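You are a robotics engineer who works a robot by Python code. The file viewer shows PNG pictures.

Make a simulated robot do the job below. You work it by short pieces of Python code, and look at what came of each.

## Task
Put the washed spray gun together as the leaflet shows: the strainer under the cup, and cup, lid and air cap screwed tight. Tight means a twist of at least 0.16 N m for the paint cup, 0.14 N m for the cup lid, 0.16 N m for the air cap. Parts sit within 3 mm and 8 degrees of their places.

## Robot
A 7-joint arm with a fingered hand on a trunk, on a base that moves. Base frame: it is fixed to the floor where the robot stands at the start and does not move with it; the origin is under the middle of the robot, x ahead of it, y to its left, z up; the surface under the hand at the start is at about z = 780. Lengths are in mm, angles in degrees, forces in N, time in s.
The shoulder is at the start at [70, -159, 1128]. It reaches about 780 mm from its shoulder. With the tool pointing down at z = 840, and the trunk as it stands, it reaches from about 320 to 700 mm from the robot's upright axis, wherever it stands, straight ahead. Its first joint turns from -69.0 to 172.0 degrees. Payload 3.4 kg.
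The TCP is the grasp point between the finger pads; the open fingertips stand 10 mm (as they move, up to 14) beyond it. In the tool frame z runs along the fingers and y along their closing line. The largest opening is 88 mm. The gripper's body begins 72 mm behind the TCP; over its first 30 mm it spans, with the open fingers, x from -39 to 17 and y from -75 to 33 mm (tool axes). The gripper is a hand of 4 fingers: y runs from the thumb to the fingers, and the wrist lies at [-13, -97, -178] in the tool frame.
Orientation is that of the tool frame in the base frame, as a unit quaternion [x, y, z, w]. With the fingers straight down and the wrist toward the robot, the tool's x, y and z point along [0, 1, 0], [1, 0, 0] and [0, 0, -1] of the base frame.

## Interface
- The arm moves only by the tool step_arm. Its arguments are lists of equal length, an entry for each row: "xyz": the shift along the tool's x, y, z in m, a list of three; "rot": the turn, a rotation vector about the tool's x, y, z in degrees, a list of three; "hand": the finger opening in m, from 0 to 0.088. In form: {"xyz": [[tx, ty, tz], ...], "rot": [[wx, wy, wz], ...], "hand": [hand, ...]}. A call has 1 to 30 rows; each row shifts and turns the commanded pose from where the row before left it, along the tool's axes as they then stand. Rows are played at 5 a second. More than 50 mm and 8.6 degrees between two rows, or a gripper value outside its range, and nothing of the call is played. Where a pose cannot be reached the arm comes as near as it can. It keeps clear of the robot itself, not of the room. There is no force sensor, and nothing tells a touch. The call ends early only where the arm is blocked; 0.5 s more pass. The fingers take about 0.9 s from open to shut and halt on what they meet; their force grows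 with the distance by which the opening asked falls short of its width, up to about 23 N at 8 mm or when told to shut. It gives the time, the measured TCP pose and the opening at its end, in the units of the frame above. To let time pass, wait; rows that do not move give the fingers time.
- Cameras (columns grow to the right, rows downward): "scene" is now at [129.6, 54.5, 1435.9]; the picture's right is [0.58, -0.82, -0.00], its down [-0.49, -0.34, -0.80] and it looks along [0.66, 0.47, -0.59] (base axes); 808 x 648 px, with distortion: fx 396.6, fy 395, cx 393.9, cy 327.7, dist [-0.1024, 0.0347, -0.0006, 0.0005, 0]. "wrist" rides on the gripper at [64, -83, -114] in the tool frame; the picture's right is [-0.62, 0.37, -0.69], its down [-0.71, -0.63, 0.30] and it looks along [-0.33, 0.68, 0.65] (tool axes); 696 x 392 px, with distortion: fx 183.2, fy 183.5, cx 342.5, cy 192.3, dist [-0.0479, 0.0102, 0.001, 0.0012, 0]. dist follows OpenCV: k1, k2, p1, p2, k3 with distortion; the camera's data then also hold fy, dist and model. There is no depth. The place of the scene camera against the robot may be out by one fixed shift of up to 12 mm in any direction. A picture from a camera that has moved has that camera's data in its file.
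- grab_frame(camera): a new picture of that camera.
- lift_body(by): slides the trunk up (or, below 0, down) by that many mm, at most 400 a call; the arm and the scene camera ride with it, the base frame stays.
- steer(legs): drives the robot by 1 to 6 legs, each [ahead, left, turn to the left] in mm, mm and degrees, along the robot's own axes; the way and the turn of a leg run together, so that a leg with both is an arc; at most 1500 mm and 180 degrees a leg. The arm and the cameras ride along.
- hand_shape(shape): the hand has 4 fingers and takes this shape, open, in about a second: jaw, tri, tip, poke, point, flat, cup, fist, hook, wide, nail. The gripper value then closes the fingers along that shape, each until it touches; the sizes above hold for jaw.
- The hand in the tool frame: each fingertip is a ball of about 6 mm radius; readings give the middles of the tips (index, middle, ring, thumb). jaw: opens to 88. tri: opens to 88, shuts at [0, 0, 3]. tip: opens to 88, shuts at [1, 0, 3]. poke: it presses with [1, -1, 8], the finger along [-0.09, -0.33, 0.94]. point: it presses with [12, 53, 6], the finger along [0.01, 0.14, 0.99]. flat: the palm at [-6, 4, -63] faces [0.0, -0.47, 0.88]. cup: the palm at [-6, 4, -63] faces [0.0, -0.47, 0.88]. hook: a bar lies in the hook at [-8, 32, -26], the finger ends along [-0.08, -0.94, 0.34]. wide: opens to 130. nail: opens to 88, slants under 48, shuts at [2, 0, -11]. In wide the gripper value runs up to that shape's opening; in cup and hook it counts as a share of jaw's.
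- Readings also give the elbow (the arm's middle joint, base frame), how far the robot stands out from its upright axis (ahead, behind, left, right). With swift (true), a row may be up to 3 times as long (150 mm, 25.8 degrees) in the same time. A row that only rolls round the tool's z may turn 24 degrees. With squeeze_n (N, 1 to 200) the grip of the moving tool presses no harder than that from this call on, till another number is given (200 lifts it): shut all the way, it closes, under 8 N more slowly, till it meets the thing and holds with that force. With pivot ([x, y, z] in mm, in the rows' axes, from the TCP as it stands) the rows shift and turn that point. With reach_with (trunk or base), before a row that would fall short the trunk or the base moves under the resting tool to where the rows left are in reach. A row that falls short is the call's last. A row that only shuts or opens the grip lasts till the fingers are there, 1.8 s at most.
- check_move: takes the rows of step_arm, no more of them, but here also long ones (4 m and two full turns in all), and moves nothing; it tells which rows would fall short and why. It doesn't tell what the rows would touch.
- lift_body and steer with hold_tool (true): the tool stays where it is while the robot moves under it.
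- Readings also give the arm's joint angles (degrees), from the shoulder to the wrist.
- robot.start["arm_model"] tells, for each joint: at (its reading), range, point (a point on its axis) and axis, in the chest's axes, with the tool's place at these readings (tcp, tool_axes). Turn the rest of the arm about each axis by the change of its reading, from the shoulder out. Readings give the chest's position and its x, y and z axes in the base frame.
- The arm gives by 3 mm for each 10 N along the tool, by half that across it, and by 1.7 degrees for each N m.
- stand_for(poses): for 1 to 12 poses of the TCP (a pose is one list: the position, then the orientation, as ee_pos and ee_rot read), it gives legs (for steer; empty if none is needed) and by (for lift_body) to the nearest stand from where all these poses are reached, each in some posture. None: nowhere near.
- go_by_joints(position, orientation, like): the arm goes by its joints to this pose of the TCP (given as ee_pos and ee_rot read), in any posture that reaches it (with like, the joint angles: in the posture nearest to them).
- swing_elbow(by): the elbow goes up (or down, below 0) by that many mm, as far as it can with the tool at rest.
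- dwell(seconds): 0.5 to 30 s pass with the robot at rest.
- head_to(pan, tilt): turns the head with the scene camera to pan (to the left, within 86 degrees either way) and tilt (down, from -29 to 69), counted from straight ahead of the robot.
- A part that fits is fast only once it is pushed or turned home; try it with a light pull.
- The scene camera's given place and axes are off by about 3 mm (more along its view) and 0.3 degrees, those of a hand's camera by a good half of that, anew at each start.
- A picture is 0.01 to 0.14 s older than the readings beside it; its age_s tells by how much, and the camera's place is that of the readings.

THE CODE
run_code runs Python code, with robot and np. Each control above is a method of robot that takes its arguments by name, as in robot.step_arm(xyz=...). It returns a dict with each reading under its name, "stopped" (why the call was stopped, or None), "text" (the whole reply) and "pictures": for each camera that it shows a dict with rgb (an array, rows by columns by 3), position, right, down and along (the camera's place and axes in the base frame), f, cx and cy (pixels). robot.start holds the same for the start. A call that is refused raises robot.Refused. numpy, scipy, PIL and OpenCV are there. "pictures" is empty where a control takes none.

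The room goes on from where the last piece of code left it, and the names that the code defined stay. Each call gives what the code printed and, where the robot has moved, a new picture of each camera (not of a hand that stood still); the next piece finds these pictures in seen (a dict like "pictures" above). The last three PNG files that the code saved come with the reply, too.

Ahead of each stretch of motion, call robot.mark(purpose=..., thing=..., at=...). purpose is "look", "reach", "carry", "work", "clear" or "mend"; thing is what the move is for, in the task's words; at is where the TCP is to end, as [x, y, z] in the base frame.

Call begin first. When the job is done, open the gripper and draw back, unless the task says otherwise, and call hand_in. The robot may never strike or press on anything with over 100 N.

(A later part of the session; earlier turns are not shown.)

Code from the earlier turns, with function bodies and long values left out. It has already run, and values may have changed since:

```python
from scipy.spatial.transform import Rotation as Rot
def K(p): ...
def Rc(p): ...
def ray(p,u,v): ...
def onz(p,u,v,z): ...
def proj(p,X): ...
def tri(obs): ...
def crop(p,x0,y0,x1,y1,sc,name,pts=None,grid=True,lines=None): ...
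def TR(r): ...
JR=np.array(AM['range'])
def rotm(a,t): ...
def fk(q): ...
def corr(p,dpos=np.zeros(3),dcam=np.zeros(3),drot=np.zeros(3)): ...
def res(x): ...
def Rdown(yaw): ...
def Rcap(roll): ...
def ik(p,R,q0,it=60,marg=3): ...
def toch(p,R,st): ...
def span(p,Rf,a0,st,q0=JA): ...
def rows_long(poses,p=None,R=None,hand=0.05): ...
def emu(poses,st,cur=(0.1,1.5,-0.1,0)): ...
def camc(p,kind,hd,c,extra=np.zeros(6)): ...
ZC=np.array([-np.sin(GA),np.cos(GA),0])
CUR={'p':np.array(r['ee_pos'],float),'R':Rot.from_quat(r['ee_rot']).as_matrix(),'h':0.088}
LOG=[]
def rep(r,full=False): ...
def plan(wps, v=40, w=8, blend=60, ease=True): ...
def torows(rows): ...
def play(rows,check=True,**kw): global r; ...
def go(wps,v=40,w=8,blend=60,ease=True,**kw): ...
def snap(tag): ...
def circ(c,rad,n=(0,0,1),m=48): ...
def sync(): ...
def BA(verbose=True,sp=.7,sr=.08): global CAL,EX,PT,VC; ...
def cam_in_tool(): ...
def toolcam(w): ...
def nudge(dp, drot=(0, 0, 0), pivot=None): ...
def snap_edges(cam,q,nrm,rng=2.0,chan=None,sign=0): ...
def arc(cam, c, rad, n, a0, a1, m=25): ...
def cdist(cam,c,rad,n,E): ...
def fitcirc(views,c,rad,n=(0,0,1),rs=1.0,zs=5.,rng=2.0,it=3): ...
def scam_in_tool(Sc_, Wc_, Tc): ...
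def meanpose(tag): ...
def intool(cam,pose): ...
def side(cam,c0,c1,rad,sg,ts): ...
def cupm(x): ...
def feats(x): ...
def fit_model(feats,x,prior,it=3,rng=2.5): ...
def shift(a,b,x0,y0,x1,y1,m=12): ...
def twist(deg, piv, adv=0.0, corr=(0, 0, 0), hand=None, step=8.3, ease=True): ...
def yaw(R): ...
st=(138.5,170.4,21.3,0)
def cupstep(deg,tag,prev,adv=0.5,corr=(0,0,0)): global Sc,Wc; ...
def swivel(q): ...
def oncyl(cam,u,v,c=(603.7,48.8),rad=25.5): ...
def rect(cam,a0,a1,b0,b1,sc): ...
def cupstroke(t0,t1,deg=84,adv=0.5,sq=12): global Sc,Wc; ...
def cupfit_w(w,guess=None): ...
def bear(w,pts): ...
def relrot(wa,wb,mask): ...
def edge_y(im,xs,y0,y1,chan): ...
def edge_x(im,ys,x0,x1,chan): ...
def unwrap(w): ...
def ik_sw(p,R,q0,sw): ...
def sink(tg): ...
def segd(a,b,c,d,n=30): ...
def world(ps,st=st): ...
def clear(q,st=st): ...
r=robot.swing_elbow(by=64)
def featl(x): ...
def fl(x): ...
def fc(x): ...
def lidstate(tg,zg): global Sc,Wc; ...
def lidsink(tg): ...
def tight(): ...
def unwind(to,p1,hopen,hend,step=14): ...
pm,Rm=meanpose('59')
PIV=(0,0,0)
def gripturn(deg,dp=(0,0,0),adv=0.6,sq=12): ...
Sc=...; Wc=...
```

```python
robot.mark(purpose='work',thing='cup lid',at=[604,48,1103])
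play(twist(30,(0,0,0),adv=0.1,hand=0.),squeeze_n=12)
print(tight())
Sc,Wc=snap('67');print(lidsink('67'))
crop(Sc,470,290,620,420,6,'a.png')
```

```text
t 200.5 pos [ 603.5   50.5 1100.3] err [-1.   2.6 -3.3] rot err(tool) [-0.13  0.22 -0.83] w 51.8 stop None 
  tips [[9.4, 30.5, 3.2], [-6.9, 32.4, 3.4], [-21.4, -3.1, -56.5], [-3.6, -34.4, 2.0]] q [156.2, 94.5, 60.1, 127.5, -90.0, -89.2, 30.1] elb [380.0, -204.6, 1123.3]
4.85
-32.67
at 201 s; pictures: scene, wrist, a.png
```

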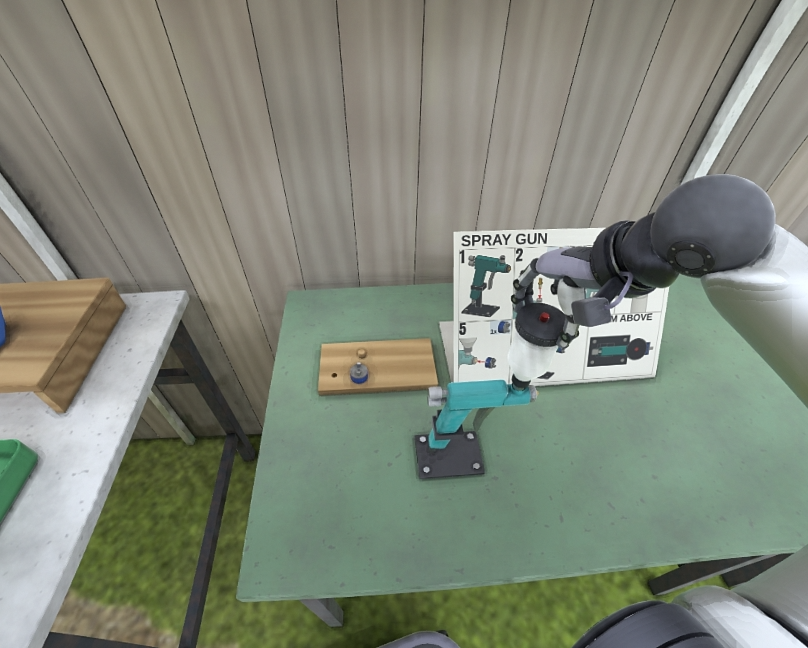

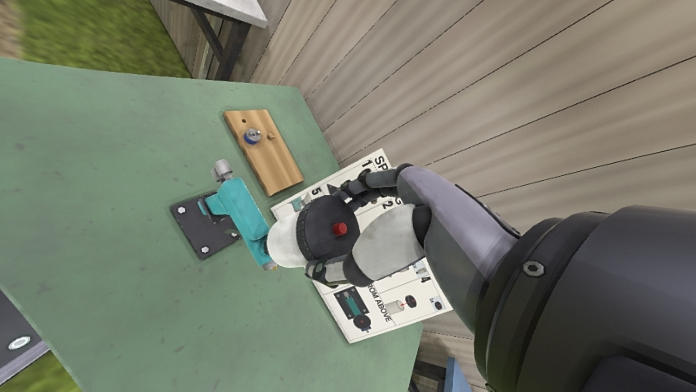

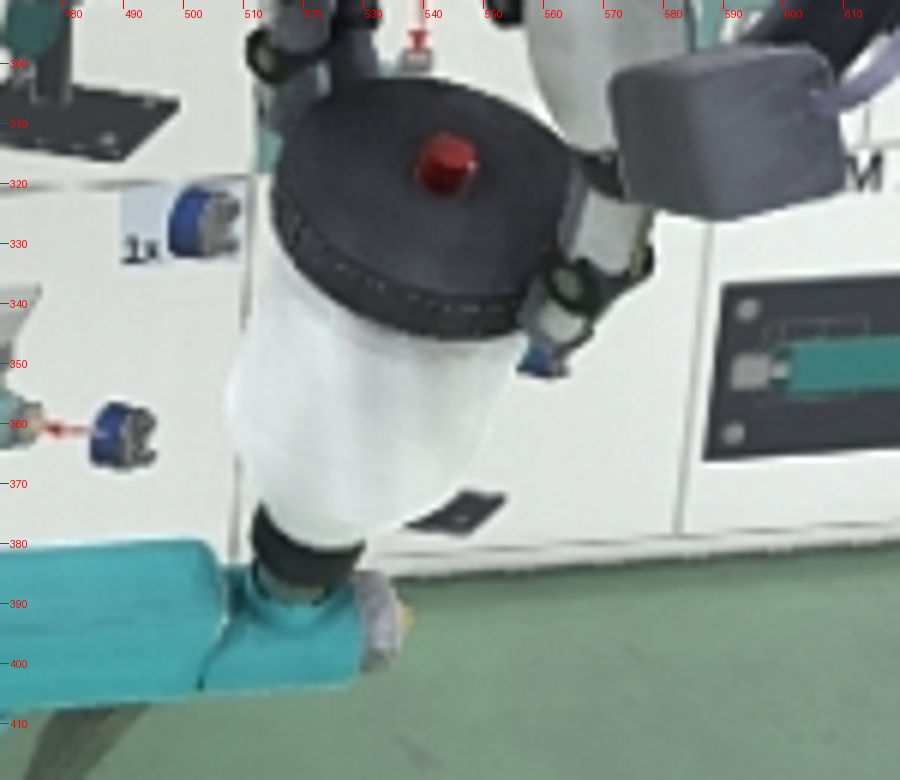

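```python
for i,(c,rr) in enumerate(LOG):
    if i>=len(LOG)-32:
        q=np.array(rr['joint angles']);print(i,rr['t'],np.round(c['p']),round(yaw(c['R'])),c['h'],q,round(swivel(q)[0]),clear(q))
print([ (j['range']) for j in robot.start['arm_model']['joints']] if 'joints' in robot.start['arm_model'] else robot.start['arm_model'])
```

```text
34 100.7 [ 605.   47. 1088.] -174 0.0 [ 145.    -7.7  -35.6   86.1   13.6 -104.7  159. ] 26 (3, 139, 227)
35 103.0 [ 605.   47. 1088.] -148 0.078 [149.7 -10.9 -28.9  91.    1.  -96.5 141.6] 24 (5, 140, 215)
36 105.6 [ 605.   47. 1088.] -98 0.078 [166.9  -2.5  -8.1 108.5 -30.9 -76.2 123.7] 5 (5, 139, 231)
37 110.7 [ 605.   47. 1088.] 120 0.066 [142.3  77.   54.6  94.6 -40.8 -97.8 -75.3] -93 (4, 141, 251)
38 114.2 [ 604.   47. 1088.] 70 0.0 [151.3  94.3  58.  114.1 -65.7 -83.8 -22.3] -110 (4, 140, 265)
39 117.0 [ 604.   47. 1087.] -20 0.0 [ 148.8   82.4   60.6  133.1 -103.3 -104.8   83.3] -94 (6, 141, 285)
40 119.7 [ 604.   47. 1087.] -105 0.0 [ 154.9   44.    31.6  106.   -63.4 -113.2  159.4] -54 (4, 137, 224)
41 125.0 [ 604.   47. 1086.] 120 0.066 [143.3  77.1  53.6  95.  -41.  -97.4 -75.1] -93 (4, 141, 251)
42 128.5 [ 604.   47. 1086.] 50 0.0 [153.   97.5  59.7 122.  -78.8 -83.8   1.5] -112 (5, 140, 272)
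43 130.7 [ 604.   47. 1086.] -10 0.0 [ 150.5   86.5   60.4  133.8 -103.1 -100.7   72. ] -99 (6, 141, 285)
44 133.8 [ 604.   47. 1086.] -105 0.0 [ 154.6   44.5   32.3  105.8  -63.4 -113.6  159.8] -55 (5, 138, 225)
45 139.0 [ 604.   48. 1086.] 120 0.066 [143.5  77.2  53.2  95.3 -40.7 -97.2 -75.1] -93 (3, 139, 251)
46 144.9 [ 604.   48. 1085.] -30 0.0 [ 149.1   77.9   58.3  131.9 -102.2 -108.    94.3] -90 (4, 139, 284)
47 147.3 [ 604.   48. 1140.] -30 0.08 [ 153.9   72.7   62.   125.1  -95.4 -112.3   90.9] -90 (59, 194, 315)
48 149.8 [ 772.  214. 1030.] -45 0.08 [119.4  26.2  56.4  73.4 -95.1 -90.4 106. ] -59 (73, 150, 130)
49 153.5 [776. 214. 930.] -45 0.08 [124.7   5.6  17.4  75.4 -66.7 -59.  111.5] -17 (94, 102, 93)
50 154.9 [776. 214. 832.] -45 0.08 [111.3   2.9  14.3  70.1 -70.7 -52.1 119.1] -15 (67, 46, 67)
51 157.5 [777. 214. 807.] -45 0.0 [107.6   3.   14.6  67.7 -72.6 -51.5 120.3] -15 (60, 32, 63)
52 159.2 [777. 214. 887.] -45 0.0 [119.2   5.4  17.   74.  -69.8 -56.4 115.3] -17 (78, 85, 79)
53 165.5 [ 604.   48. 1125.] 140 0.0 [ 141.1   66.9   55.8   85.3  -34.4 -110.1  -91.3] -88 (41, 179, 268)
54 166.9 [ 602.   51. 1113.] 140 0.0 [ 140.6   68.1   55.2   87.8  -35.1 -108.1  -91.3] -87 (28, 165, 263)
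55 168.2 [ 602.   51. 1106.] 140 0.0 [ 140.2   68.4   54.9   88.   -35.6 -107.6  -92. ] -87 (23, 160, 260)
56 171.3 [ 608.   50. 1106.] 50 0.0 [157.4  93.8  57.1 118.7 -76.3 -84.9   1.7] -112 (23, 160, 278)
57 174.0 [ 607.   44. 1105.] -30 0.0 [ 145.8   77.2   64.7  129.1 -100.8 -110.8   92.3] -92 (21, 157, 291)
58 176.5 [ 602.   44. 1104.] -105 0.0 [ 158.3   42.7   29.8  104.8  -61.9 -113.9  157.2] -53 (21, 156, 238)
59 182.0 [ 604.   48. 1104.] 135 0.074 [ 137.3   71.2   59.2   89.2  -37.6 -106.2  -87.1] -90 (19, 156, 257)
60 184.9 [ 604.   48. 1105.] 55 0.0 [151.4  94.8  62.5 118.4 -73.7 -84.5  -4.1] -112 (20, 156, 279)
61 187.5 [ 604.   48. 1105.] -25 0.0 [ 149.3   78.8   61.8  131.1 -100.9 -108.    88.1] -92 (20, 155, 294)
62 190.0 [ 604.   48. 1104.] -105 0.0 [ 156.6   43.    31.5  104.4  -62.3 -114.1  157.9] -54 (19, 153, 234)
63 195.5 [ 604.   48. 1104.] 135 0.074 [ 140.7   70.3   54.9   88.8  -36.3 -105.7  -88. ] -89 (21, 158, 258)
64 199.0 [ 604.   48. 1104.] 55 0.0 [156.3  94.4  57.9 118.  -73.5 -85.   -4.4] -112 (21, 158, 279)
65 200.5 [ 604.   48. 1104.] 25 0.0 [156.2  94.5  60.1 127.5 -90.  -89.2  30.1] -111 (21, 157, 288)
{'at': [163.76, 29.56, 25.27, 100.31, -56.42, -46.99, 38.39], 'range': [[-66.0, 170.0], [-23.0, 147.0], [-147.0, 147.0], [2.0, 144.0], [-164.0, 164.0], [-115.0, 115.0], [-172.0, 172.0]], 'point': [[69.5, -90.9, 0.4], [69.5, -157.5, 0.5], [89.9, -198.9, 70.6], [164.0, -284.7, 232.8], [256.8, -254.2, 237.4], [429.4, -164.1, 197.7], [462.6, -164.2, 153.8]], 'axis': [[0.0, -1.0, 0.0011], [0.9602, -0.0003, -0.2793], [0.243, -0.4925, 0.8357], [-0.2853, 0.7872, 0.5468], [0.8687, 0.4534, -0.1996], [0.4952, -0.7837, 0.375], [0.6025, -0.0011, -0.7981]], 'slides': [False, False, False, False, False, False, False], 'tcp': [526.5, -151.7, 19.9], 'tool_axes':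 [[0.0005, 1.0, -0.0011], [1.0, -0.0005, 0.0008], [0.0008, -0.0011, -1.0]]}
at 201 s; pictures: none, as the robot has not moved
```

```python
print(JR.T)
def low(q,st=st):
    t,R,ps,_=fk(q);Wd=world(np.r_[ps,[t,t+R@[64,-83,-114],t+R@[-10,-20,-85]]],st)
    return int(min(Wd[3][2]-55,Wd[5][2]-48,Wd[6][2]-48,Wd[8][2]-25)-780)
def feas(p,R,q0,sws,st=st):
    pc,Rc=toch(p,R,st);out=[]
    for sw in sws:
        q=ik_sw(pc,Rc,q0,sw);t,Rr,_,_=fk(q)
        ok=np.linalg.norm(t-pc)<1 and np.all(q>JR[:,0]) and np.all(q<JR[:,1])
        out.append((sw,ok,q))
    return out
q0=np.array([120,60,50,90,-60,-30,-40.])
for roll in range(-180,91,30):
    print('roll',roll)
    for sw,ok,q in feas([605,15,959.5],Rcap(roll),q0,range(-180,-19,20)):
        if ok: print('   ',sw,q.round(),clear(q),low(q),swivel(q)[1])
Sc,Wc=camc(S67,'s',21.3,CAL),camc(W67,'w',0,CAL)
print(Sc['position'],[onz(Sc,u,780) for u in [(240,600),(800,552),(290,292)]])
```

```text
[[ -66.  -23. -147.    2. -164. -115. -172.]
 [ 170.  147.  147.  144.  164.  115.  172.]]
roll -180
roll -150
    -120 [162. 136.  20.  82.  -9. -82. -70.] (58, 27, 129) 41 [ 302. -150.  933.]
    -100 [157. 123.   9.  82.   8. -82. -83.] (58, 27, 129) 41 [ 317. -183.  978.]
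    -80 [156. 110.  -5.  82.  25. -86. -95.] (58, 27, 129) 41 [ 343. -200. 1026.]
    -40 [  96.   80.   27.   82.   55. -102. -114.] (58, 27, 129) 41 [ 419. -182. 1108.]
    -20 [ 107.   67.    1.   82.   68. -113. -121.] (58, 27, 129) 41 [ 460. -149. 1132.]
roll -120
    -120 [151. 140.  31.  95. -21. -65. -37.] (57, 27, 150) 72 [ 258. -158.  937.]
    -100 [141. 127.  26.  95.  -0. -62. -53.] (57, 27, 150) 72 [ 270. -196.  990.]
    -80 [128. 113.  23.  95.  21. -64. -69.] (57, 27, 150) 72 [ 299. -218. 1046.]
    -60 [101.  99.  36.  95.  40. -72. -83.] (57, 27, 150) 72 [ 339. -220. 1099.]
    -40 [-15.  98. 139.  95.  56. -82. -93.] (57, 27, 150) 72 [ 386. -202. 1143.]
roll -90
    -120 [144. 141.  40. 105. -42. -57.   4.] (55, 26, 162) 113 [ 236. -166.  948.]
    -100 [130. 128.  39. 105. -19. -49. -13.] (55, 26, 162) 118 [ 244. -206. 1009.]
    -80 [110. 116.  44. 105.   8. -47. -34.] (55, 26, 162) 118 [ 270. -227. 1074.]
    -20 [156.  64. -44. 105.  68. -77. -75.] (55, 26, 162) 118 [ 413. -170. 1216.]
roll -60
    -120 [143. 137.  45. 110. -60. -63.  46.] (52, 26, 169) 128 [ 244. -179.  964.]
    -100 [125. 125.  48. 110. -41. -51.  34.] (52, 26, 169) 152 [ 247. -215. 1030.]
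    -80 [ 98. 115.  61. 110. -16. -43.  14.] (52, 26, 169) 152 [ 268. -231. 1101.]
    -20 [165.  56. -49. 110.  59. -62. -42.] (52, 26, 169) 152 [ 400. -158. 1257.]
roll -30
    -140 [164. 141.  45. 107. -79. -93.  83.] (49, 25, 172) 91 [ 296. -144.  926.]
    -120 [148. 129.  45. 107. -67. -78.  78.] (49, 25, 172) 146 [ 279. -190.  981.]
    -100 [125. 118.  52. 107. -52. -65.  70.] (49, 25, 172) 180 [ 278. -220. 1048.]
    -80 [ 90. 110.  74. 107. -32. -54.  56.] (49, 25, 172) 180 [ 292. -230. 1120.]
    -20 [164.  50. -45. 107.  40. -58.  -0.] (49, 25, 172) 180 [ 402. -141. 1279.]
roll 0
    -120 [159. 122.  36.  98. -65. -96. 104.] (47, 24, 155) 161 [ 327. -191.  996.]
    -100 [136. 110.  44.  98. -51. -83.  96.] (47, 24, 155) 195 [ 324. -216. 1060.]
    -80 [ 84. 102.  82.  98. -36. -73.  85.] (47, 24, 155) 195 [ 334. -222. 1127.]
    -20 [157.  49. -36.  98.  23. -68.  39.] (47, 24, 155) 195 [ 422. -127. 1276.]
roll 30
roll 60
roll 90
Traceback (most recent call last):
  File "code95", line 18, in <module>
    print(Sc['position'],[onz(Sc,u,780) for u in [(240,600),(800,552),(290,292)]])
                          ~~~^^^^^^^^^^
TypeError: onz() missing 1 required positional argument: 'z'
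at 201 s; pictures: none, as the robot has not moved
```

```python
robot.mark(purpose='clear',thing='cup lid',at=[604,48,1155])
C0=dict(CUR)
rows=[(CUR['p']+[0,0,1],CUR['R'],0.080)]
CUR['p']=CUR['p']+[0,0,1];CUR['h']=0.080
rows+=plan([((604,48,1150),Rdown(22),0.080)],v=30)
CUR.update(C0)
play(rows)
robot.mark(purpose='reach',thing='air cap',at=[744,295,1030])
go([((690,190,1150),Rdown(-15),0.07),((744,295,1030),Rdown(-45),0.06)],v=40,w=8,blend=100)
q=np.array(r['joint angles']);print(swivel(q),clear(q))
Sc,Wc=snap('68')
```

```text
t 202.9 pos [ 603.    48.3 1148.8] err [-1.   0.3 -1.2] rot err(tool) [0.   0.   0.24] w 79.8 stop None 
  tips [[6.9, 46.8, 3.1], [-7.1, 46.1, 2.5], [-21.4, -5.6, -46.8], [0.2, -47.0, 1.3]] q [159.3, 87.3, 63.1, 122.0, -85.8, -93.6, 34.1] elb [390.1, -201.9, 1155.4]
t 206.4 pos [ 744.   294.4 1027.2] err [ 0.  -0.6 -2.8] rot err(tool) [ 0.09 -0.21  0.08] w 59.3 stop None 
  tips [[6.5, 35.6, 3.7], [-6.9, 36.2, 3.2], [-21.0, -5.7, -46.6], [0.1, -36.3, 1.8]] q [117.4, 12.8, 57.5, 65.5, -89.5, -93.1, 110.2] elb [515.4, 104.9, 1237.7]
(np.float64(-54.418946122773086), array([ 511.,  105., 1242.])) (96, 158, 200)
at 206 s; pictures: scene, wrist
```

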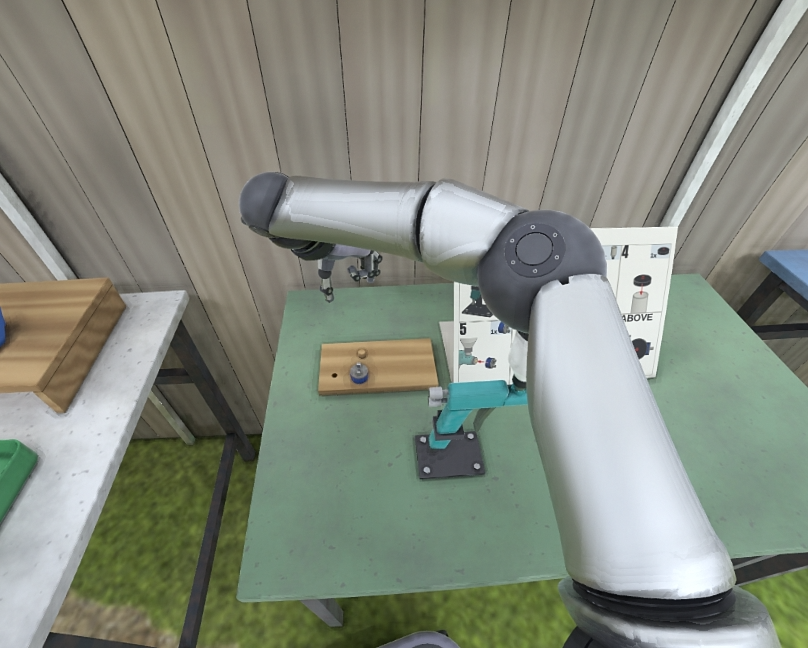

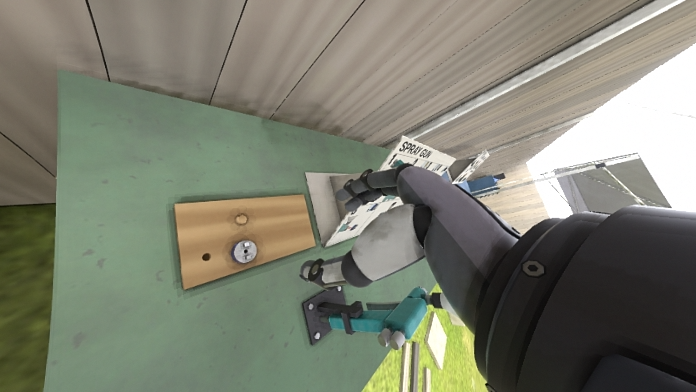

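```python
q=np.array(r['joint angles'])
for yw in (-45,-55):
  for z in (930,860,808):
    print(yw,z,[(sw,ok,clear(qq),qq.round().tolist()) for sw,ok,qq in feas([744,295,z],Rdown(yw),q,(-65,-55,-45))])
c=np.array([744.2,295,817.2])
L=[circ(c,16.7,(0,0,1)),circ(c-[0,0,19.5],16.7,(0,0,1))]
crop(Wc,215,225,275,280,14,'a.png',lines=L)
crop(Sc,335,350,385,395,16,'b.png',lines=L)
```

```text
-45 930 [(-65, np.True_, (33, 101, 170), [102.0, 15.0, 64.0, 67.0, -104.0, -91.0, 117.0]), (-55, np.True_, (55, 111, 170), [107.0, 13.0, 55.0, 67.0, -95.0, -85.0, 118.0]), (-45, np.True_, (78, 116, 170), [112.0, 9.0, 46.0, 67.0, -87.0, -80.0, 118.0])]
-45 860 [(-65, np.True_, (18, 51, 156), [95.0, 14.0, 63.0, 64.0, -107.0, -85.0, 120.0]), (-55, np.True_, (35, 62, 156), [99.0, 11.0, 53.0, 64.0, -99.0, -80.0, 121.0]), (-45, np.True_, (55, 72, 156), [103.0, 7.0, 44.0, 64.0, -90.0, -75.0, 122.0])]
-45 808 [(-65, np.True_, (22, 16, 150), [88.0, 11.0, 61.0, 58.0, -110.0, -81.0, 121.0]), (-55, np.True_, (33, 27, 150), [92.0, 8.0, 52.0, 58.0, -101.0, -77.0, 123.0]), (-45, np.True_, (49, 37, 150), [96.0, 5.0, 43.0, 58.0, -93.0, -72.0, 123.0])]
-55 930 [(-65, np.True_, (41, 100, 172), [101.0, 12.0, 65.0, 59.0, -101.0, -95.0, 122.0]), (-55, np.True_, (59, 111, 172), [105.0, 9.0, 56.0, 59.0, -92.0, -91.0, 122.0]), (-45, np.True_, (79, 120, 172), [109.0, 6.0, 46.0, 59.0, -83.0, -86.0, 122.0])]
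-55 860 [(-65, np.True_, (32, 53, 159), [93.0, 10.0, 63.0, 56.0, -104.0, -90.0, 124.0]), (-55, np.True_, (45, 63, 159), [97.0, 7.0, 54.0, 56.0, -95.0, -85.0, 125.0]), (-45, np.True_, (62, 73, 159), [101.0, 4.0, 44.0, 56.0, -86.0, -81.0, 125.0])]
-55 808 [(-65, np.True_, (41, 19, 153), [86.0, 7.0, 62.0, 49.0, -106.0, -85.0, 125.0]), (-55, np.True_, (50, 29, 153), [90.0, 4.0, 52.0, 49.0, -97.0, -81.0, 125.0]), (-45, np.True_, (61, 38, 153), [93.0, 2.0, 43.0, 49.0, -88.0, -77.0, 126.0])]
at 206 s; pictures: a.png, b.png
```

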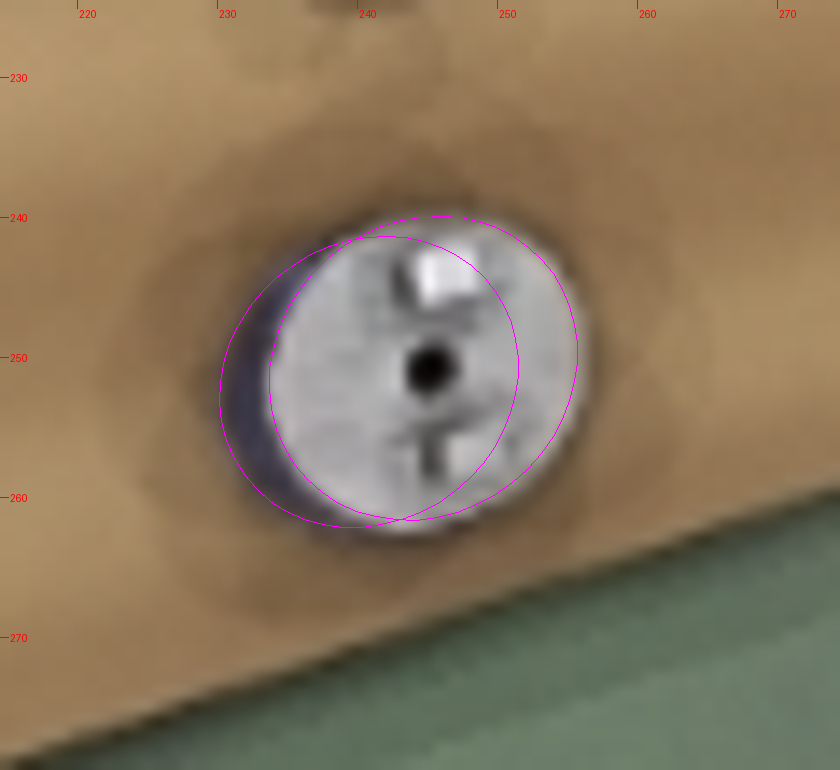

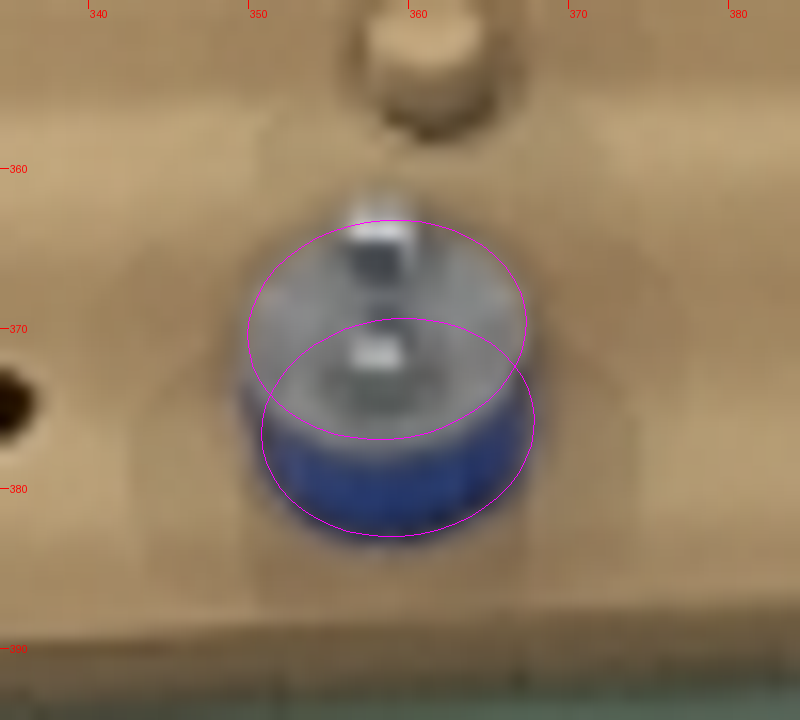

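```python
robot.mark(purpose='reach',thing='air cap',at=[744,295,850])
go([((744,294.7,850),Rdown(-52),0.056)],v=32)
q=np.array(r['joint angles']);print(swivel(q),clear(q))
Sc,Wc=snap('69')
c=np.array([744.2,295,817.2])
L=[circ(c,16.7,(0,0,1)),circ(c-[0,0,19.5],16.7,(0,0,1))]
u=proj(Wc,c)[0].round().astype(int);print(u)
crop(Wc,u[0]-50,u[1]-45,u[0]+50,u[1]+45,9,'a.png',lines=L)
crop(Sc,320,310,400,395,10,'b.png',lines=L)
```

```text
t 208.4 pos [744.4 296.7 848.9] err [ 0.4  2.  -1.1] rot err(tool) [ 0.03  0.25 -0.07] w 56.3 stop None 
  tips [[7.1, 34.2, 4.1], [-6.4, 33.5, 2.7], [-21.0, -5.7, -46.6], [-0.5, -35.7, 2.0]] q [98.3, 7.4, 50.6, 59.1, -94.2, -82.1, 125.3] elb [530.2, 140.3, 1149.1]
(np.float64(-52.14421343811901), array([ 526.,  137., 1150.])) (45, 61, 158)
[311 234]
at 208 s; pictures: scene, wrist, a.png, b.png
```

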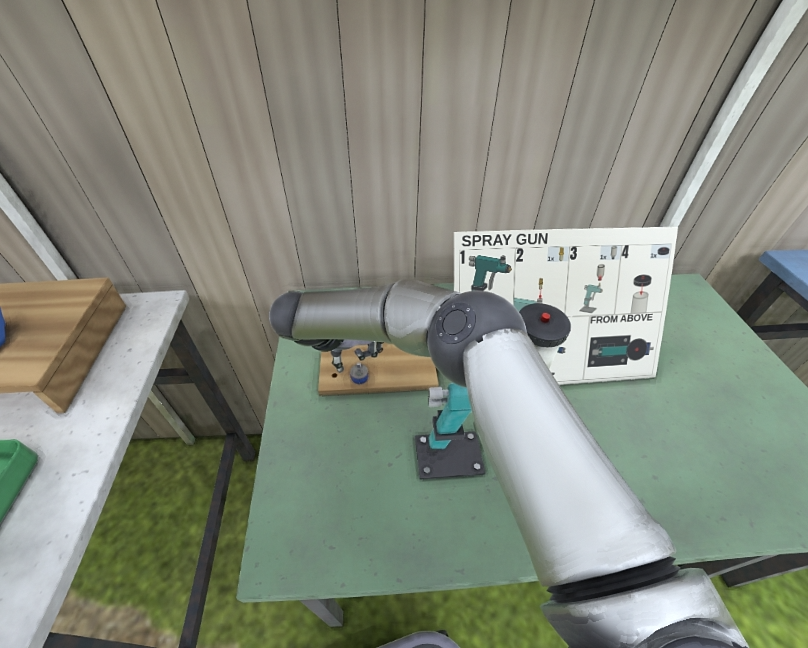

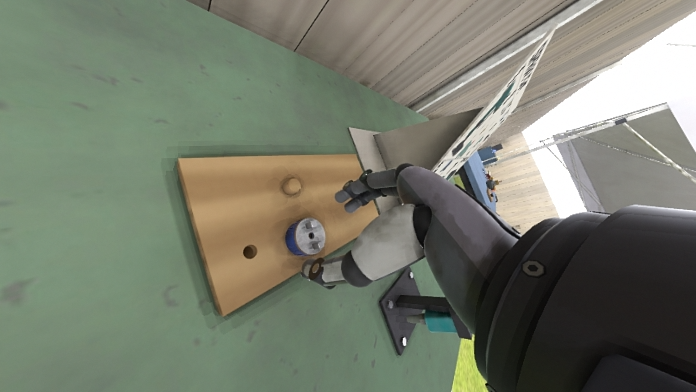

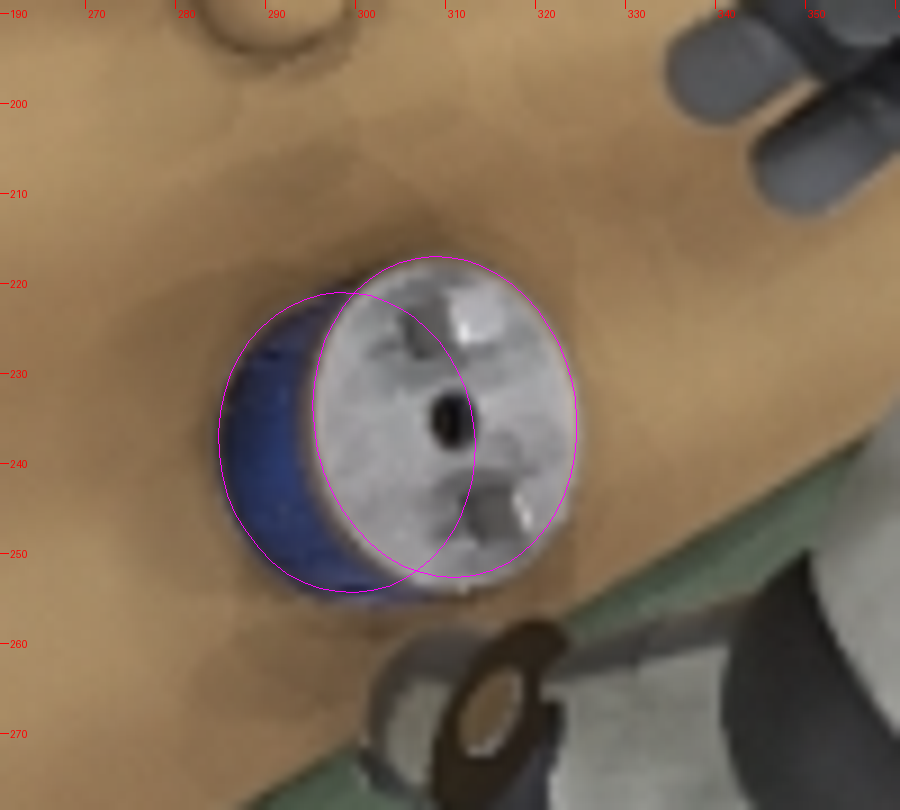

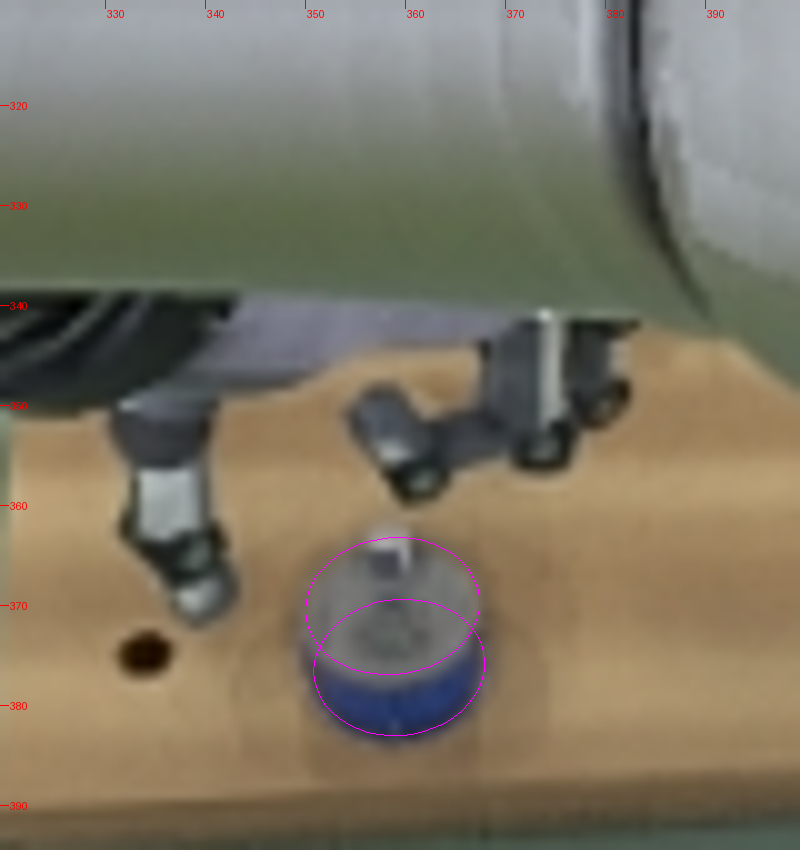

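```python
W8=camc(W68,'w',0,CAL)
print(tri([(Wc,311.0,235.3),(W8,245.0,250.8),(Sc,358.4,370.2)]))
print(onz(Wc,311.0,235.3,817.2),meanpose('69'))
x,e=fitcirc([(Wc,0,360,(1,0,0)),(W8,0,360,(1,0,0))],[743.8,295,817.2],17,rs=2);print(x,e)
```

```text
(array([743.55, 295.46, 817.66]), [array([-0.1 , -0.26]), array([-0.05,  0.24]), array([ 0.06, -0.06])])
[743.29 295.09 817.2 ] (array([744.14, 300.53, 849.25]), array([[ 0.78,  0.62,  0.  ],
       [ 0.62, -0.78,  0.  ],
       [ 0.  ,  0.  , -1.  ]]))
[743.72 294.67 817.16  19.65] 0.6423310918981096
at 208 s; pictures: none, as the robot has not moved
```

```python
for tg in ['64','67','68','69']:
    rr=globals()['R_'+tg];w=globals()['W'+tg];p,R=TR(rr)
    print(tg,p,R.T@(np.array(w['position'])-p),np.degrees(Rot.from_matrix(R.T@Rc(w)@cam_in_tool()[1].T).as_rotvec()),globals()['S'+tg]['position'],rr['chest position'])
g=robot.grab_frame(camera='wrist');print(g['text'])
```

```text
64 [ 603.5   49.3 1101.2] [  64.12  -84.07 -115.05] [-0.07 -0.02 -0.66] [ 276.5  192.1 1417.2] [141.0, 170.7, 1124.3]
67 [ 603.5   50.5 1100.3] [  64.05  -82.48 -115.45] [-0.28  0.04 -0.74] [ 276.7  192.8 1417.1] [141.2, 171.2, 1124.3]
68 [ 744.   294.4 1027.2] [  65.65  -83.7  -114.12] [-0.27 -0.13 -0.71] [ 277.5  193.8 1417.2] [142.5, 171.8, 1123.6]
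69 [744.4 296.7 848.9] [  65.52  -83.41 -114.36] [-0.14 -0.21 -0.79] [ 277.6  194.  1417.3] [142.6, 172.0, 1123.7]
taken
at 208 s; pictures: none, as the robot has not moved
```

```python
W68c=W8
del W8
c_,Rm_,ps_=cam_in_tool();print(c_,ps_.std(0));pm,Rm2=meanpose('69');print(pm)
# cap in the frame of the camera reading -> shift of the command
cap=np.array([743.4,295.2,817.4])
ptool=np.array(W69['position'])-TR(r)[1]@c_
print('tcp by camera',ptool)
tgt=CUR['p']+(np.array([cap[0],cap[1],809.3])-ptool);print(tgt)
robot.mark(purpose='reach',thing='air cap',at=[float(v) for v in tgt.round()])
if np.linalg.norm(tgt[:2]-CUR['p'][:2])<4:
    rows=plan([(tgt+[0,0,15],CUR['R'],0.052),(tgt,CUR['R'],0.050)],v=14,blend=10)
    play(rows)
    q=np.array(r['joint angles']);print(swivel(q),clear(q))
    Sc,Wc=snap('70')
    crop(Wc,290,170,390,290,8,'a.png',lines=[circ(cap,17,(0,0,1))])
    crop(Sc,320,320,400,395,10,'b.png')
```

```text
[  64.42  -83.35 -114.68] [1.02 1.   0.91]
[744.81 297.   848.8 ]
tcp by camera [745.23 297.43 848.58]
[742.17 292.47 810.72]
t 209.7 pos [741.8 294.3 808.2] err [-0.37  1.83 -2.52] rot err(tool) [-0.    0.36 -0.07] w 49.4 stop None 
  tips [[7.3, 31.0, 3.5], [-8.1, 30.6, 3.1], [-21.0, -5.7, -46.6], [1.0, -32.0, 2.5]] q [94.0, 6.0, 48.2, 56.6, -94.9, -78.5, 127.1] elb [527.7, 146.8, 1123.7]
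(np.float64(-50.73799626507212), array([ 525.,  143., 1128.])) (44, 36, 150)
at 210 s; pictures: scene, wrist, a.png, b.png
```

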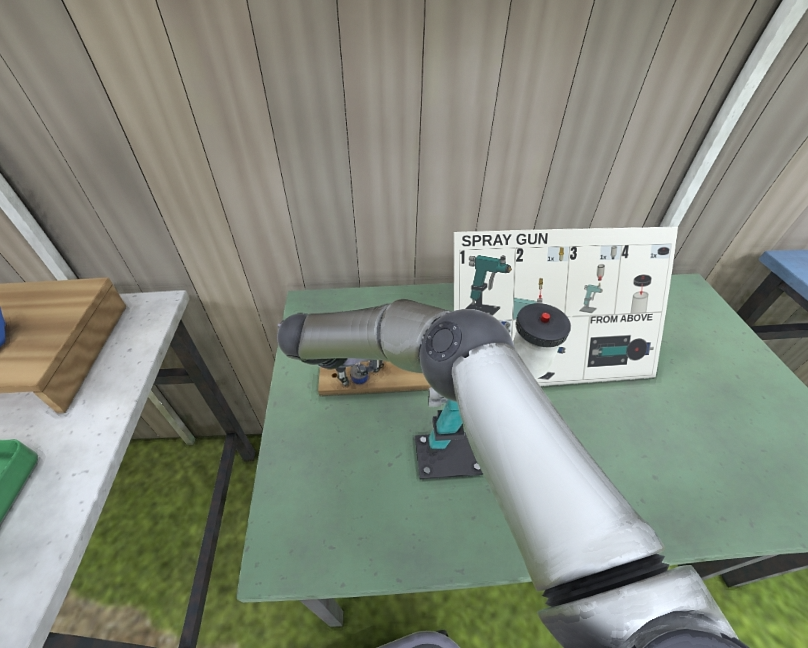

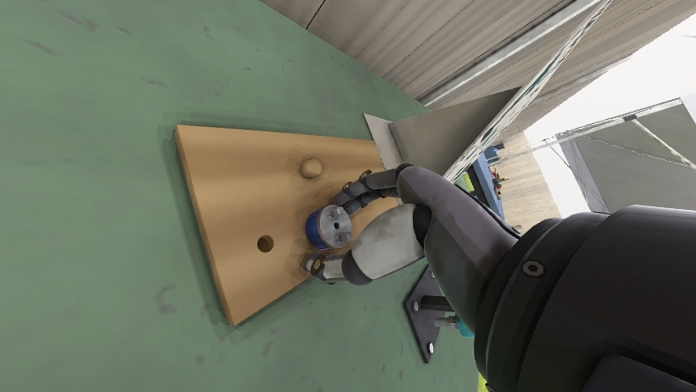

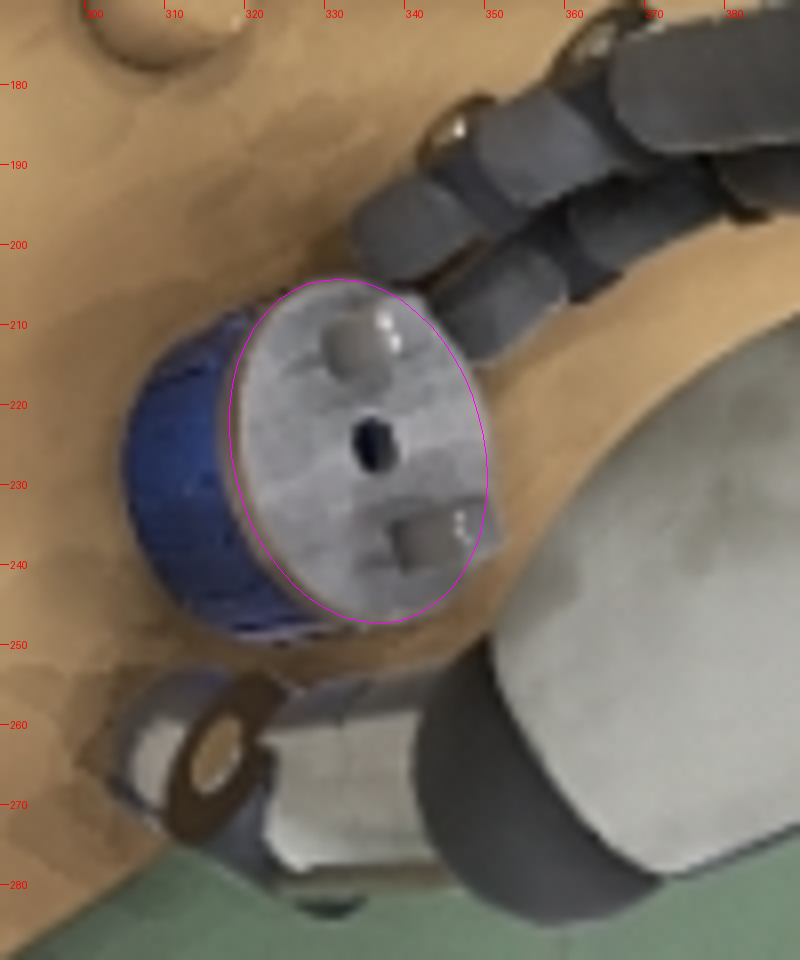

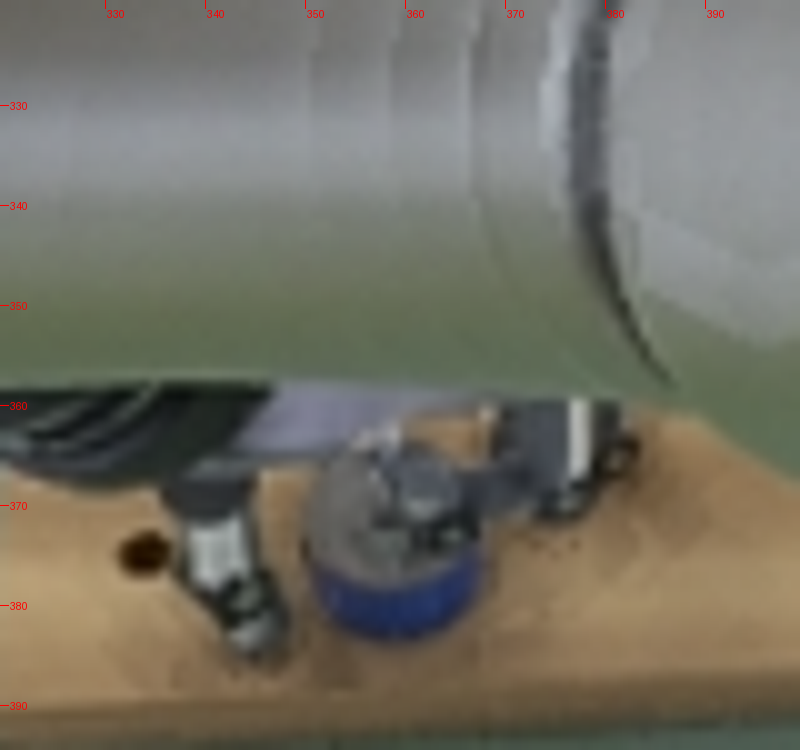

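```python
T=toolcam(W70)
for z in (-7,-8.5,-10):print(onz(T,336.2,225.2,z))
print(meanpose('70')[0])
```

```text
[ 0.48  0.8  -7.  ]
[ 1.36 -0.34 -8.5 ]
[  2.25  -1.48 -10.  ]
[742.06 294.04 808.66]
at 210 s; pictures: none, as the robot has not moved
```

```python
robot.mark(purpose='reach',thing='air cap',at=[742,294,809])
p1=CUR['p']+CUR['R']@[0.9,0,0]
play([(p1,CUR['R'],0.)],squeeze_n=14)
robot.mark(purpose='carry',thing='air cap',at=[743,293,900])
go([(p1+[0,0,90],CUR['R'],0.)],v=25)
q=np.array(r['joint angles']);print(swivel(q),clear(q))
Sc,Wc=snap('71')
crop(Wc,290,170,390,290,8,'a.png')
```

```text
t 211.6 pos [742.6 295.  808.4] err [-0.28  1.98 -2.32] rot err(tool) [-0.    0.36 -0.07] w 26.2 stop None 
  tips [[8.6, 17.9, 3.7], [-6.3, 18.2, 2.9], [-21.1, -6.3, -49.8], [-0.2, -21.8, 1.3]] q [93.8, 5.7, 48.1, 55.8, -94.8, -78.5, 126.7] elb [526.6, 146.4, 1121.9]
t 213.5 pos [741.9 293.2 897.7] err [-0.98  0.18 -3.02] rot err(tool) [-0.18  0.18 -0.17] w 26.0 stop None 
  tips [[8.2, 17.1, 2.9], [-6.3, 18.2, 2.9], [-20.7, -4.3, -55.1], [0.6, -22.6, 1.6]] q [104.8, 9.8, 51.9, 63.9, -92.1, -85.6, 124.0] elb [529.3, 126.5, 1181.4]
(np.float64(-52.22722268832976), array([ 526.,  125., 1182.])) (54, 95, 166)
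at 214 s; pictures: scene, wrist, a.png
```

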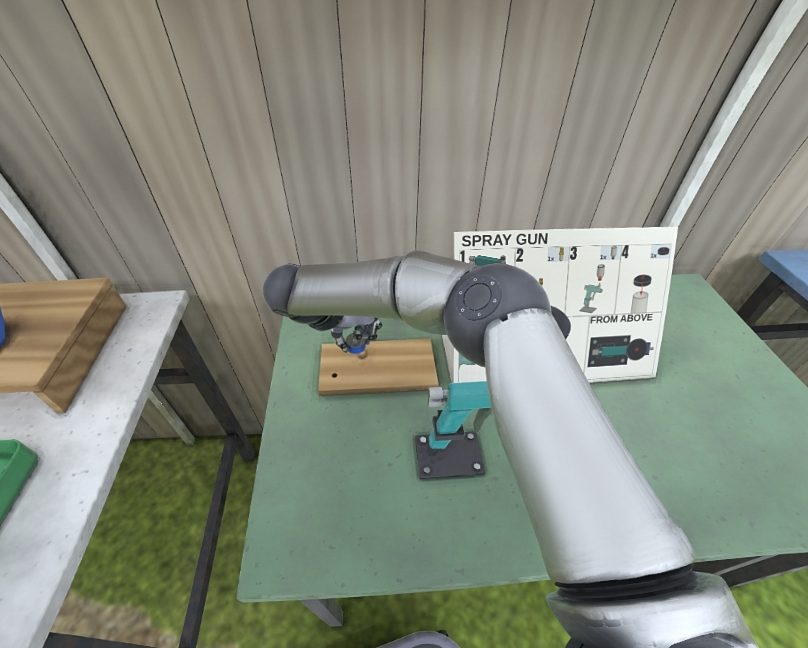

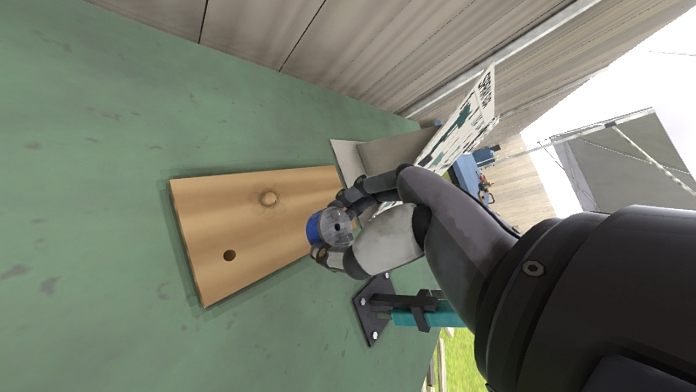

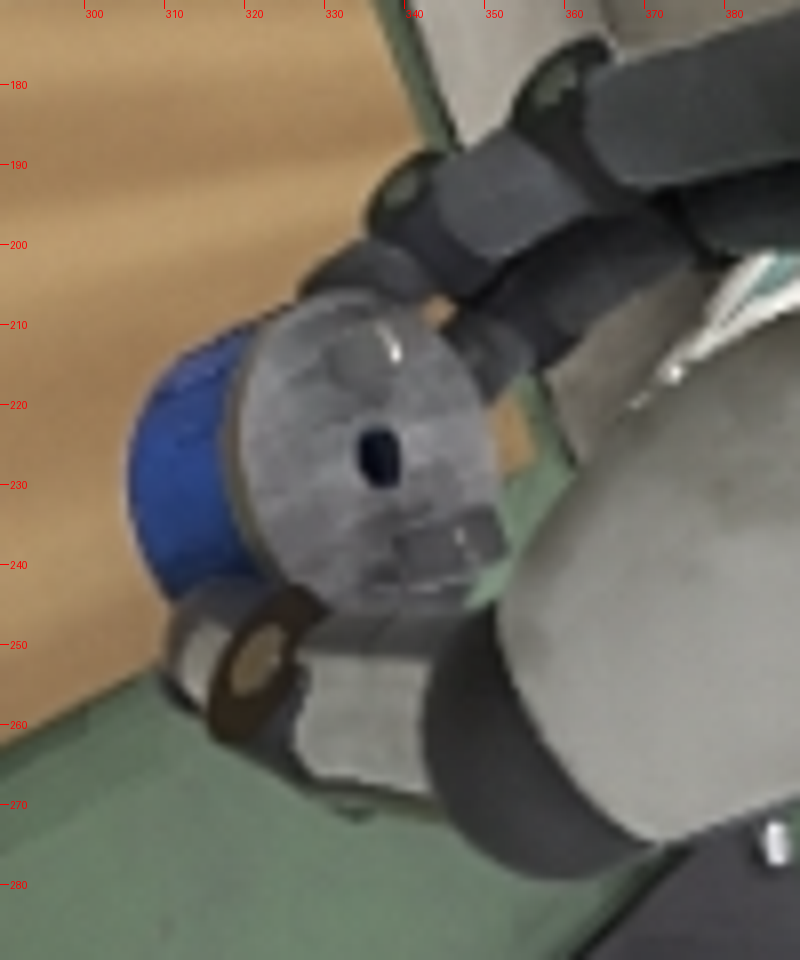

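```python
T=toolcam(W71);print([onz(T,337,226.6,z) for z in (-8,-9)])
AX=np.array([607.2,15.1,959.4])
def tiltR(yw,t): # tool down at yaw, tilted by t deg toward ZC
    return rotm(np.cross([0,0,-1.],ZC)/np.linalg.norm(np.cross([0,0,-1.],ZC)),np.radians(t))@Rdown(yw)
print(np.degrees(Rot.from_matrix(tiltR(66.7,90).T@Rcap(-150)).as_rotvec()))
wps=[((735,275,1080),Rdown(-45),0.),((660,130,1175),tiltR(0,5),0.),((625,-40,1150),tiltR(40,35),0.),((618,-65,1010),tiltR(62,80),0.),(AX-ZC*45,Rcap(-150),0.)]
rows=plan(wps,v=40,w=8,blend=90);print(len(rows))
def handclear(p,R):
    P=[((0,0,-2),32),((-5,5,-40),50),((-10,-15,-85),50),((64,-83,-114),28)]
    return int(min(segd(p+R@np.array(a,float),p+R@np.array(a,float)+1e-3,np.array([603.7,48.8,1035]),np.array([603.7,48.8,1095]))-rr-31 for a,rr in P))
q=np.array(r['joint angles'])
for p,R,h in rows:
    pc,Rc_=toch(p,R,st);q,ok=ik(pc,Rc_,q);print(p.round(),ok,q.round(),round(swivel(q)[0]),clear(q),handclear(p,R),low(q))
d=torows(rows[:30]);print(robot.check_move(**d)['text'])
d=rows_long([(a,b) for a,b,c in rows[1::2]+[rows[-1]]],hand=0.);print(robot.check_move(**d)['text'])
```

```text
[array([-0.14, -0.35, -8.  ]), array([ 0.46, -1.1 , -9.  ])]
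[-0.  0. -0.]
25
[742. 291. 917.] True [106.  10.  52.  64. -92. -86. 122.] -52 (57, 105, 166) 197 222
[741. 288. 948.] True [110.  12.  53.  66. -91. -88. 120.] -53 (67, 116, 172) 191 254
[739. 284. 988.] True [115.  14.  55.  68. -90. -90. 117.] -53 (81, 129, 181) 184 294
[ 736.  278. 1027.] True [119.  16.  56.  71. -89. -92. 113.] -54 (97, 145, 191) 177 333
[ 729.  264. 1064.] True [125.  20.  57.  76. -89. -93. 109.] -55 (114, 161, 200) 162 370
[ 718.  243. 1096.] True [130.  27.  58.  84. -90. -92. 103.] -58 (125, 173, 211) 142 402
[ 705.  217. 1118.] True [136.  35.  59.  93. -91. -90.  96.] -62 (132, 181, 221) 119 423
[ 692.  192. 1135.] True [140.  44.  60. 100. -91. -88.  88.] -67 (120, 190, 233) 99 440
[ 679.  166. 1150.] True [144.  52.  61. 105. -91. -86.  79.] -74 (106, 202, 248) 82 438
[ 668.  139. 1161.] True [147.  61.  62. 109. -91. -85.  69.] -82 (94, 210, 261) 66 416
[ 658.  111. 1167.] True [150.  71.  63. 112. -89. -83.  59.] -92 (84, 214, 273) 47 386
[ 651.   83. 1167.] True [152.  81.  64. 114. -87. -81.  48.] -103 (77, 214, 279) 31 349
[ 645.   56. 1164.] True [153.  90.  65. 114. -83. -80.  37.] -112 (73, 208, 280) 19 311
[ 639.   28. 1160.] True [154.  97.  66. 111. -78. -80.  25.] -120 (78, 203, 280) 15 278
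[ 634.    2. 1155.] True [155. 103.  67. 108. -71. -80.  14.] -126 (88, 200, 278) 20 252
[ 629.  -19. 1145.] True [156. 109.  66. 104. -65. -81.   3.] -130 (97, 194, 273) 27 229
[ 626.  -35. 1131.] True [157. 114.  64. 100. -59. -81.  -6.] -132 (104, 185, 264) 32 206
[ 623.  -46. 1112.] True [159. 119.  61.  97. -54. -81. -14.] -134 (108, 170, 251) 36 183
[ 622.  -51. 1090.] True [160. 124.  57.  95. -49. -81. -21.] -135 (111, 152, 235) 39 159
[ 621.  -55. 1068.] True [163. 129.  53.  91. -44. -82. -27.] -137 (117, 136, 217) 43 137
[ 620.  -58. 1045.] True [166. 133.  49.  86. -40. -85. -34.] -139 (123, 122, 199) 46 117
[ 618.  -59. 1021.] True [167. 135.  44.  81. -33. -87. -42.] -137 (124, 109, 180) 48 107
[616. -52. 994.] True [167. 136.  36.  76. -24. -89. -51.] -132 (117, 94, 159) 48 99
[614. -38. 971.] True [167. 137.  29.  73. -17. -90. -59.] -128 (105, 77, 136) 46 60
[612. -30. 959.] True [167. 136.  24.  72. -13. -90. -64.] -124 (100, 70, 126) 47 41
every row is in reach
fingertips at the last pose, as now bent (base frame): [[614.0, -25.0, 977.0], [626.0, -23.0, 969.0], [634.0, -81.0, 943.0], [600.0, -27.0, 939.0]]
every row is in reach
fingertips at the last pose, as now bent (base frame): [[614.0, -25.0, 977.0], [627.0, -23.0, 969.0], [634.0, -81.0, 943.0], [600.0, -28.0, 939.0]]
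at 214 s; pictures: scene, wrist
```

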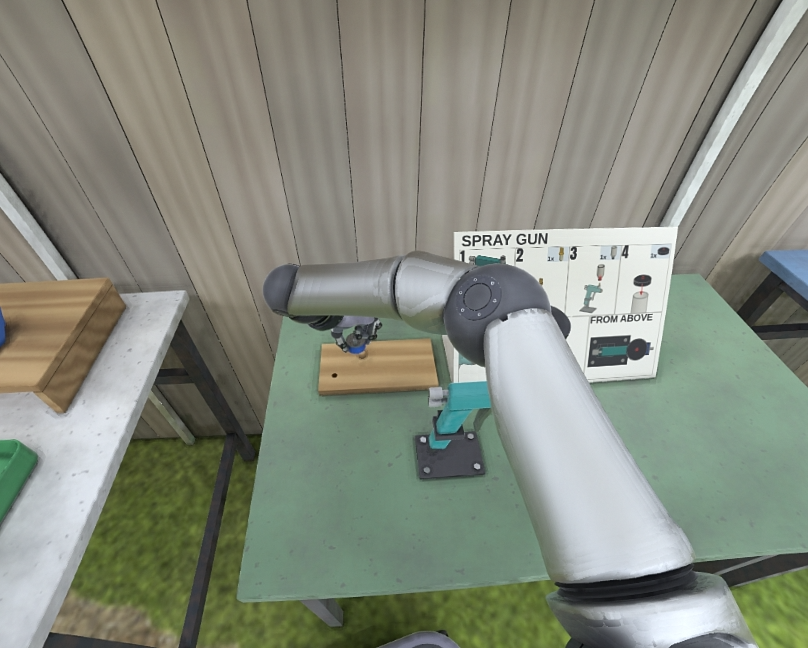

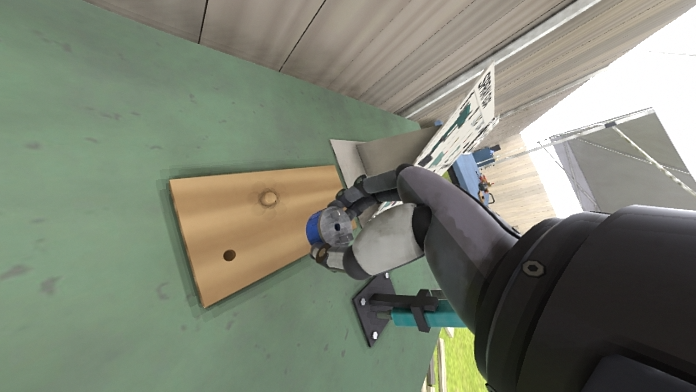

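```python
wps=[((735,275,1080),Rdown(-45),0.),((660,130,1178),tiltR(0,5),0.),((625,-40,1153),tiltR(40,35),0.),((618,-65,1010),tiltR(58,80),0.),(AX-ZC*33+[0,0,1.5],Rcap(-145),0.)]
robot.mark(purpose='carry',thing='air cap',at=[float(v) for v in (AX-ZC*33).round()])
go(wps,v=36,w=7.5,blend=90)
q=np.array(r['joint angles']);print(swivel(q),clear(q),low(q))
Sc,Wc=snap('72')
crop(Wc,250,160,390,290,7,'a.png')
crop(Sc,495,355,595,435,10,'b.png')
```

```text
t 220.1 pos [610.  -16.6 959. ] err [-1.05  1.07 -1.9 ] rot err(tool) [ 0.12 -0.19  0.03] w 25.5 stop None 
  tips [[8.2, 17.1, 2.9], [-7.7, 18.1, 3.1], [-20.7, -4.3, -55.1], [0.7, -21.4, 1.8]] q [158.5, 132.5, 22.5, 79.4, -6.3, -82.8, -65.7] elb [302.7, -163.3, 947.3]
(np.float64(-114.45852103786267), array([ 299., -165.,  950.])) (85, 56, 141) 49
at 220 s; pictures: scene, wrist, a.png, b.png
```

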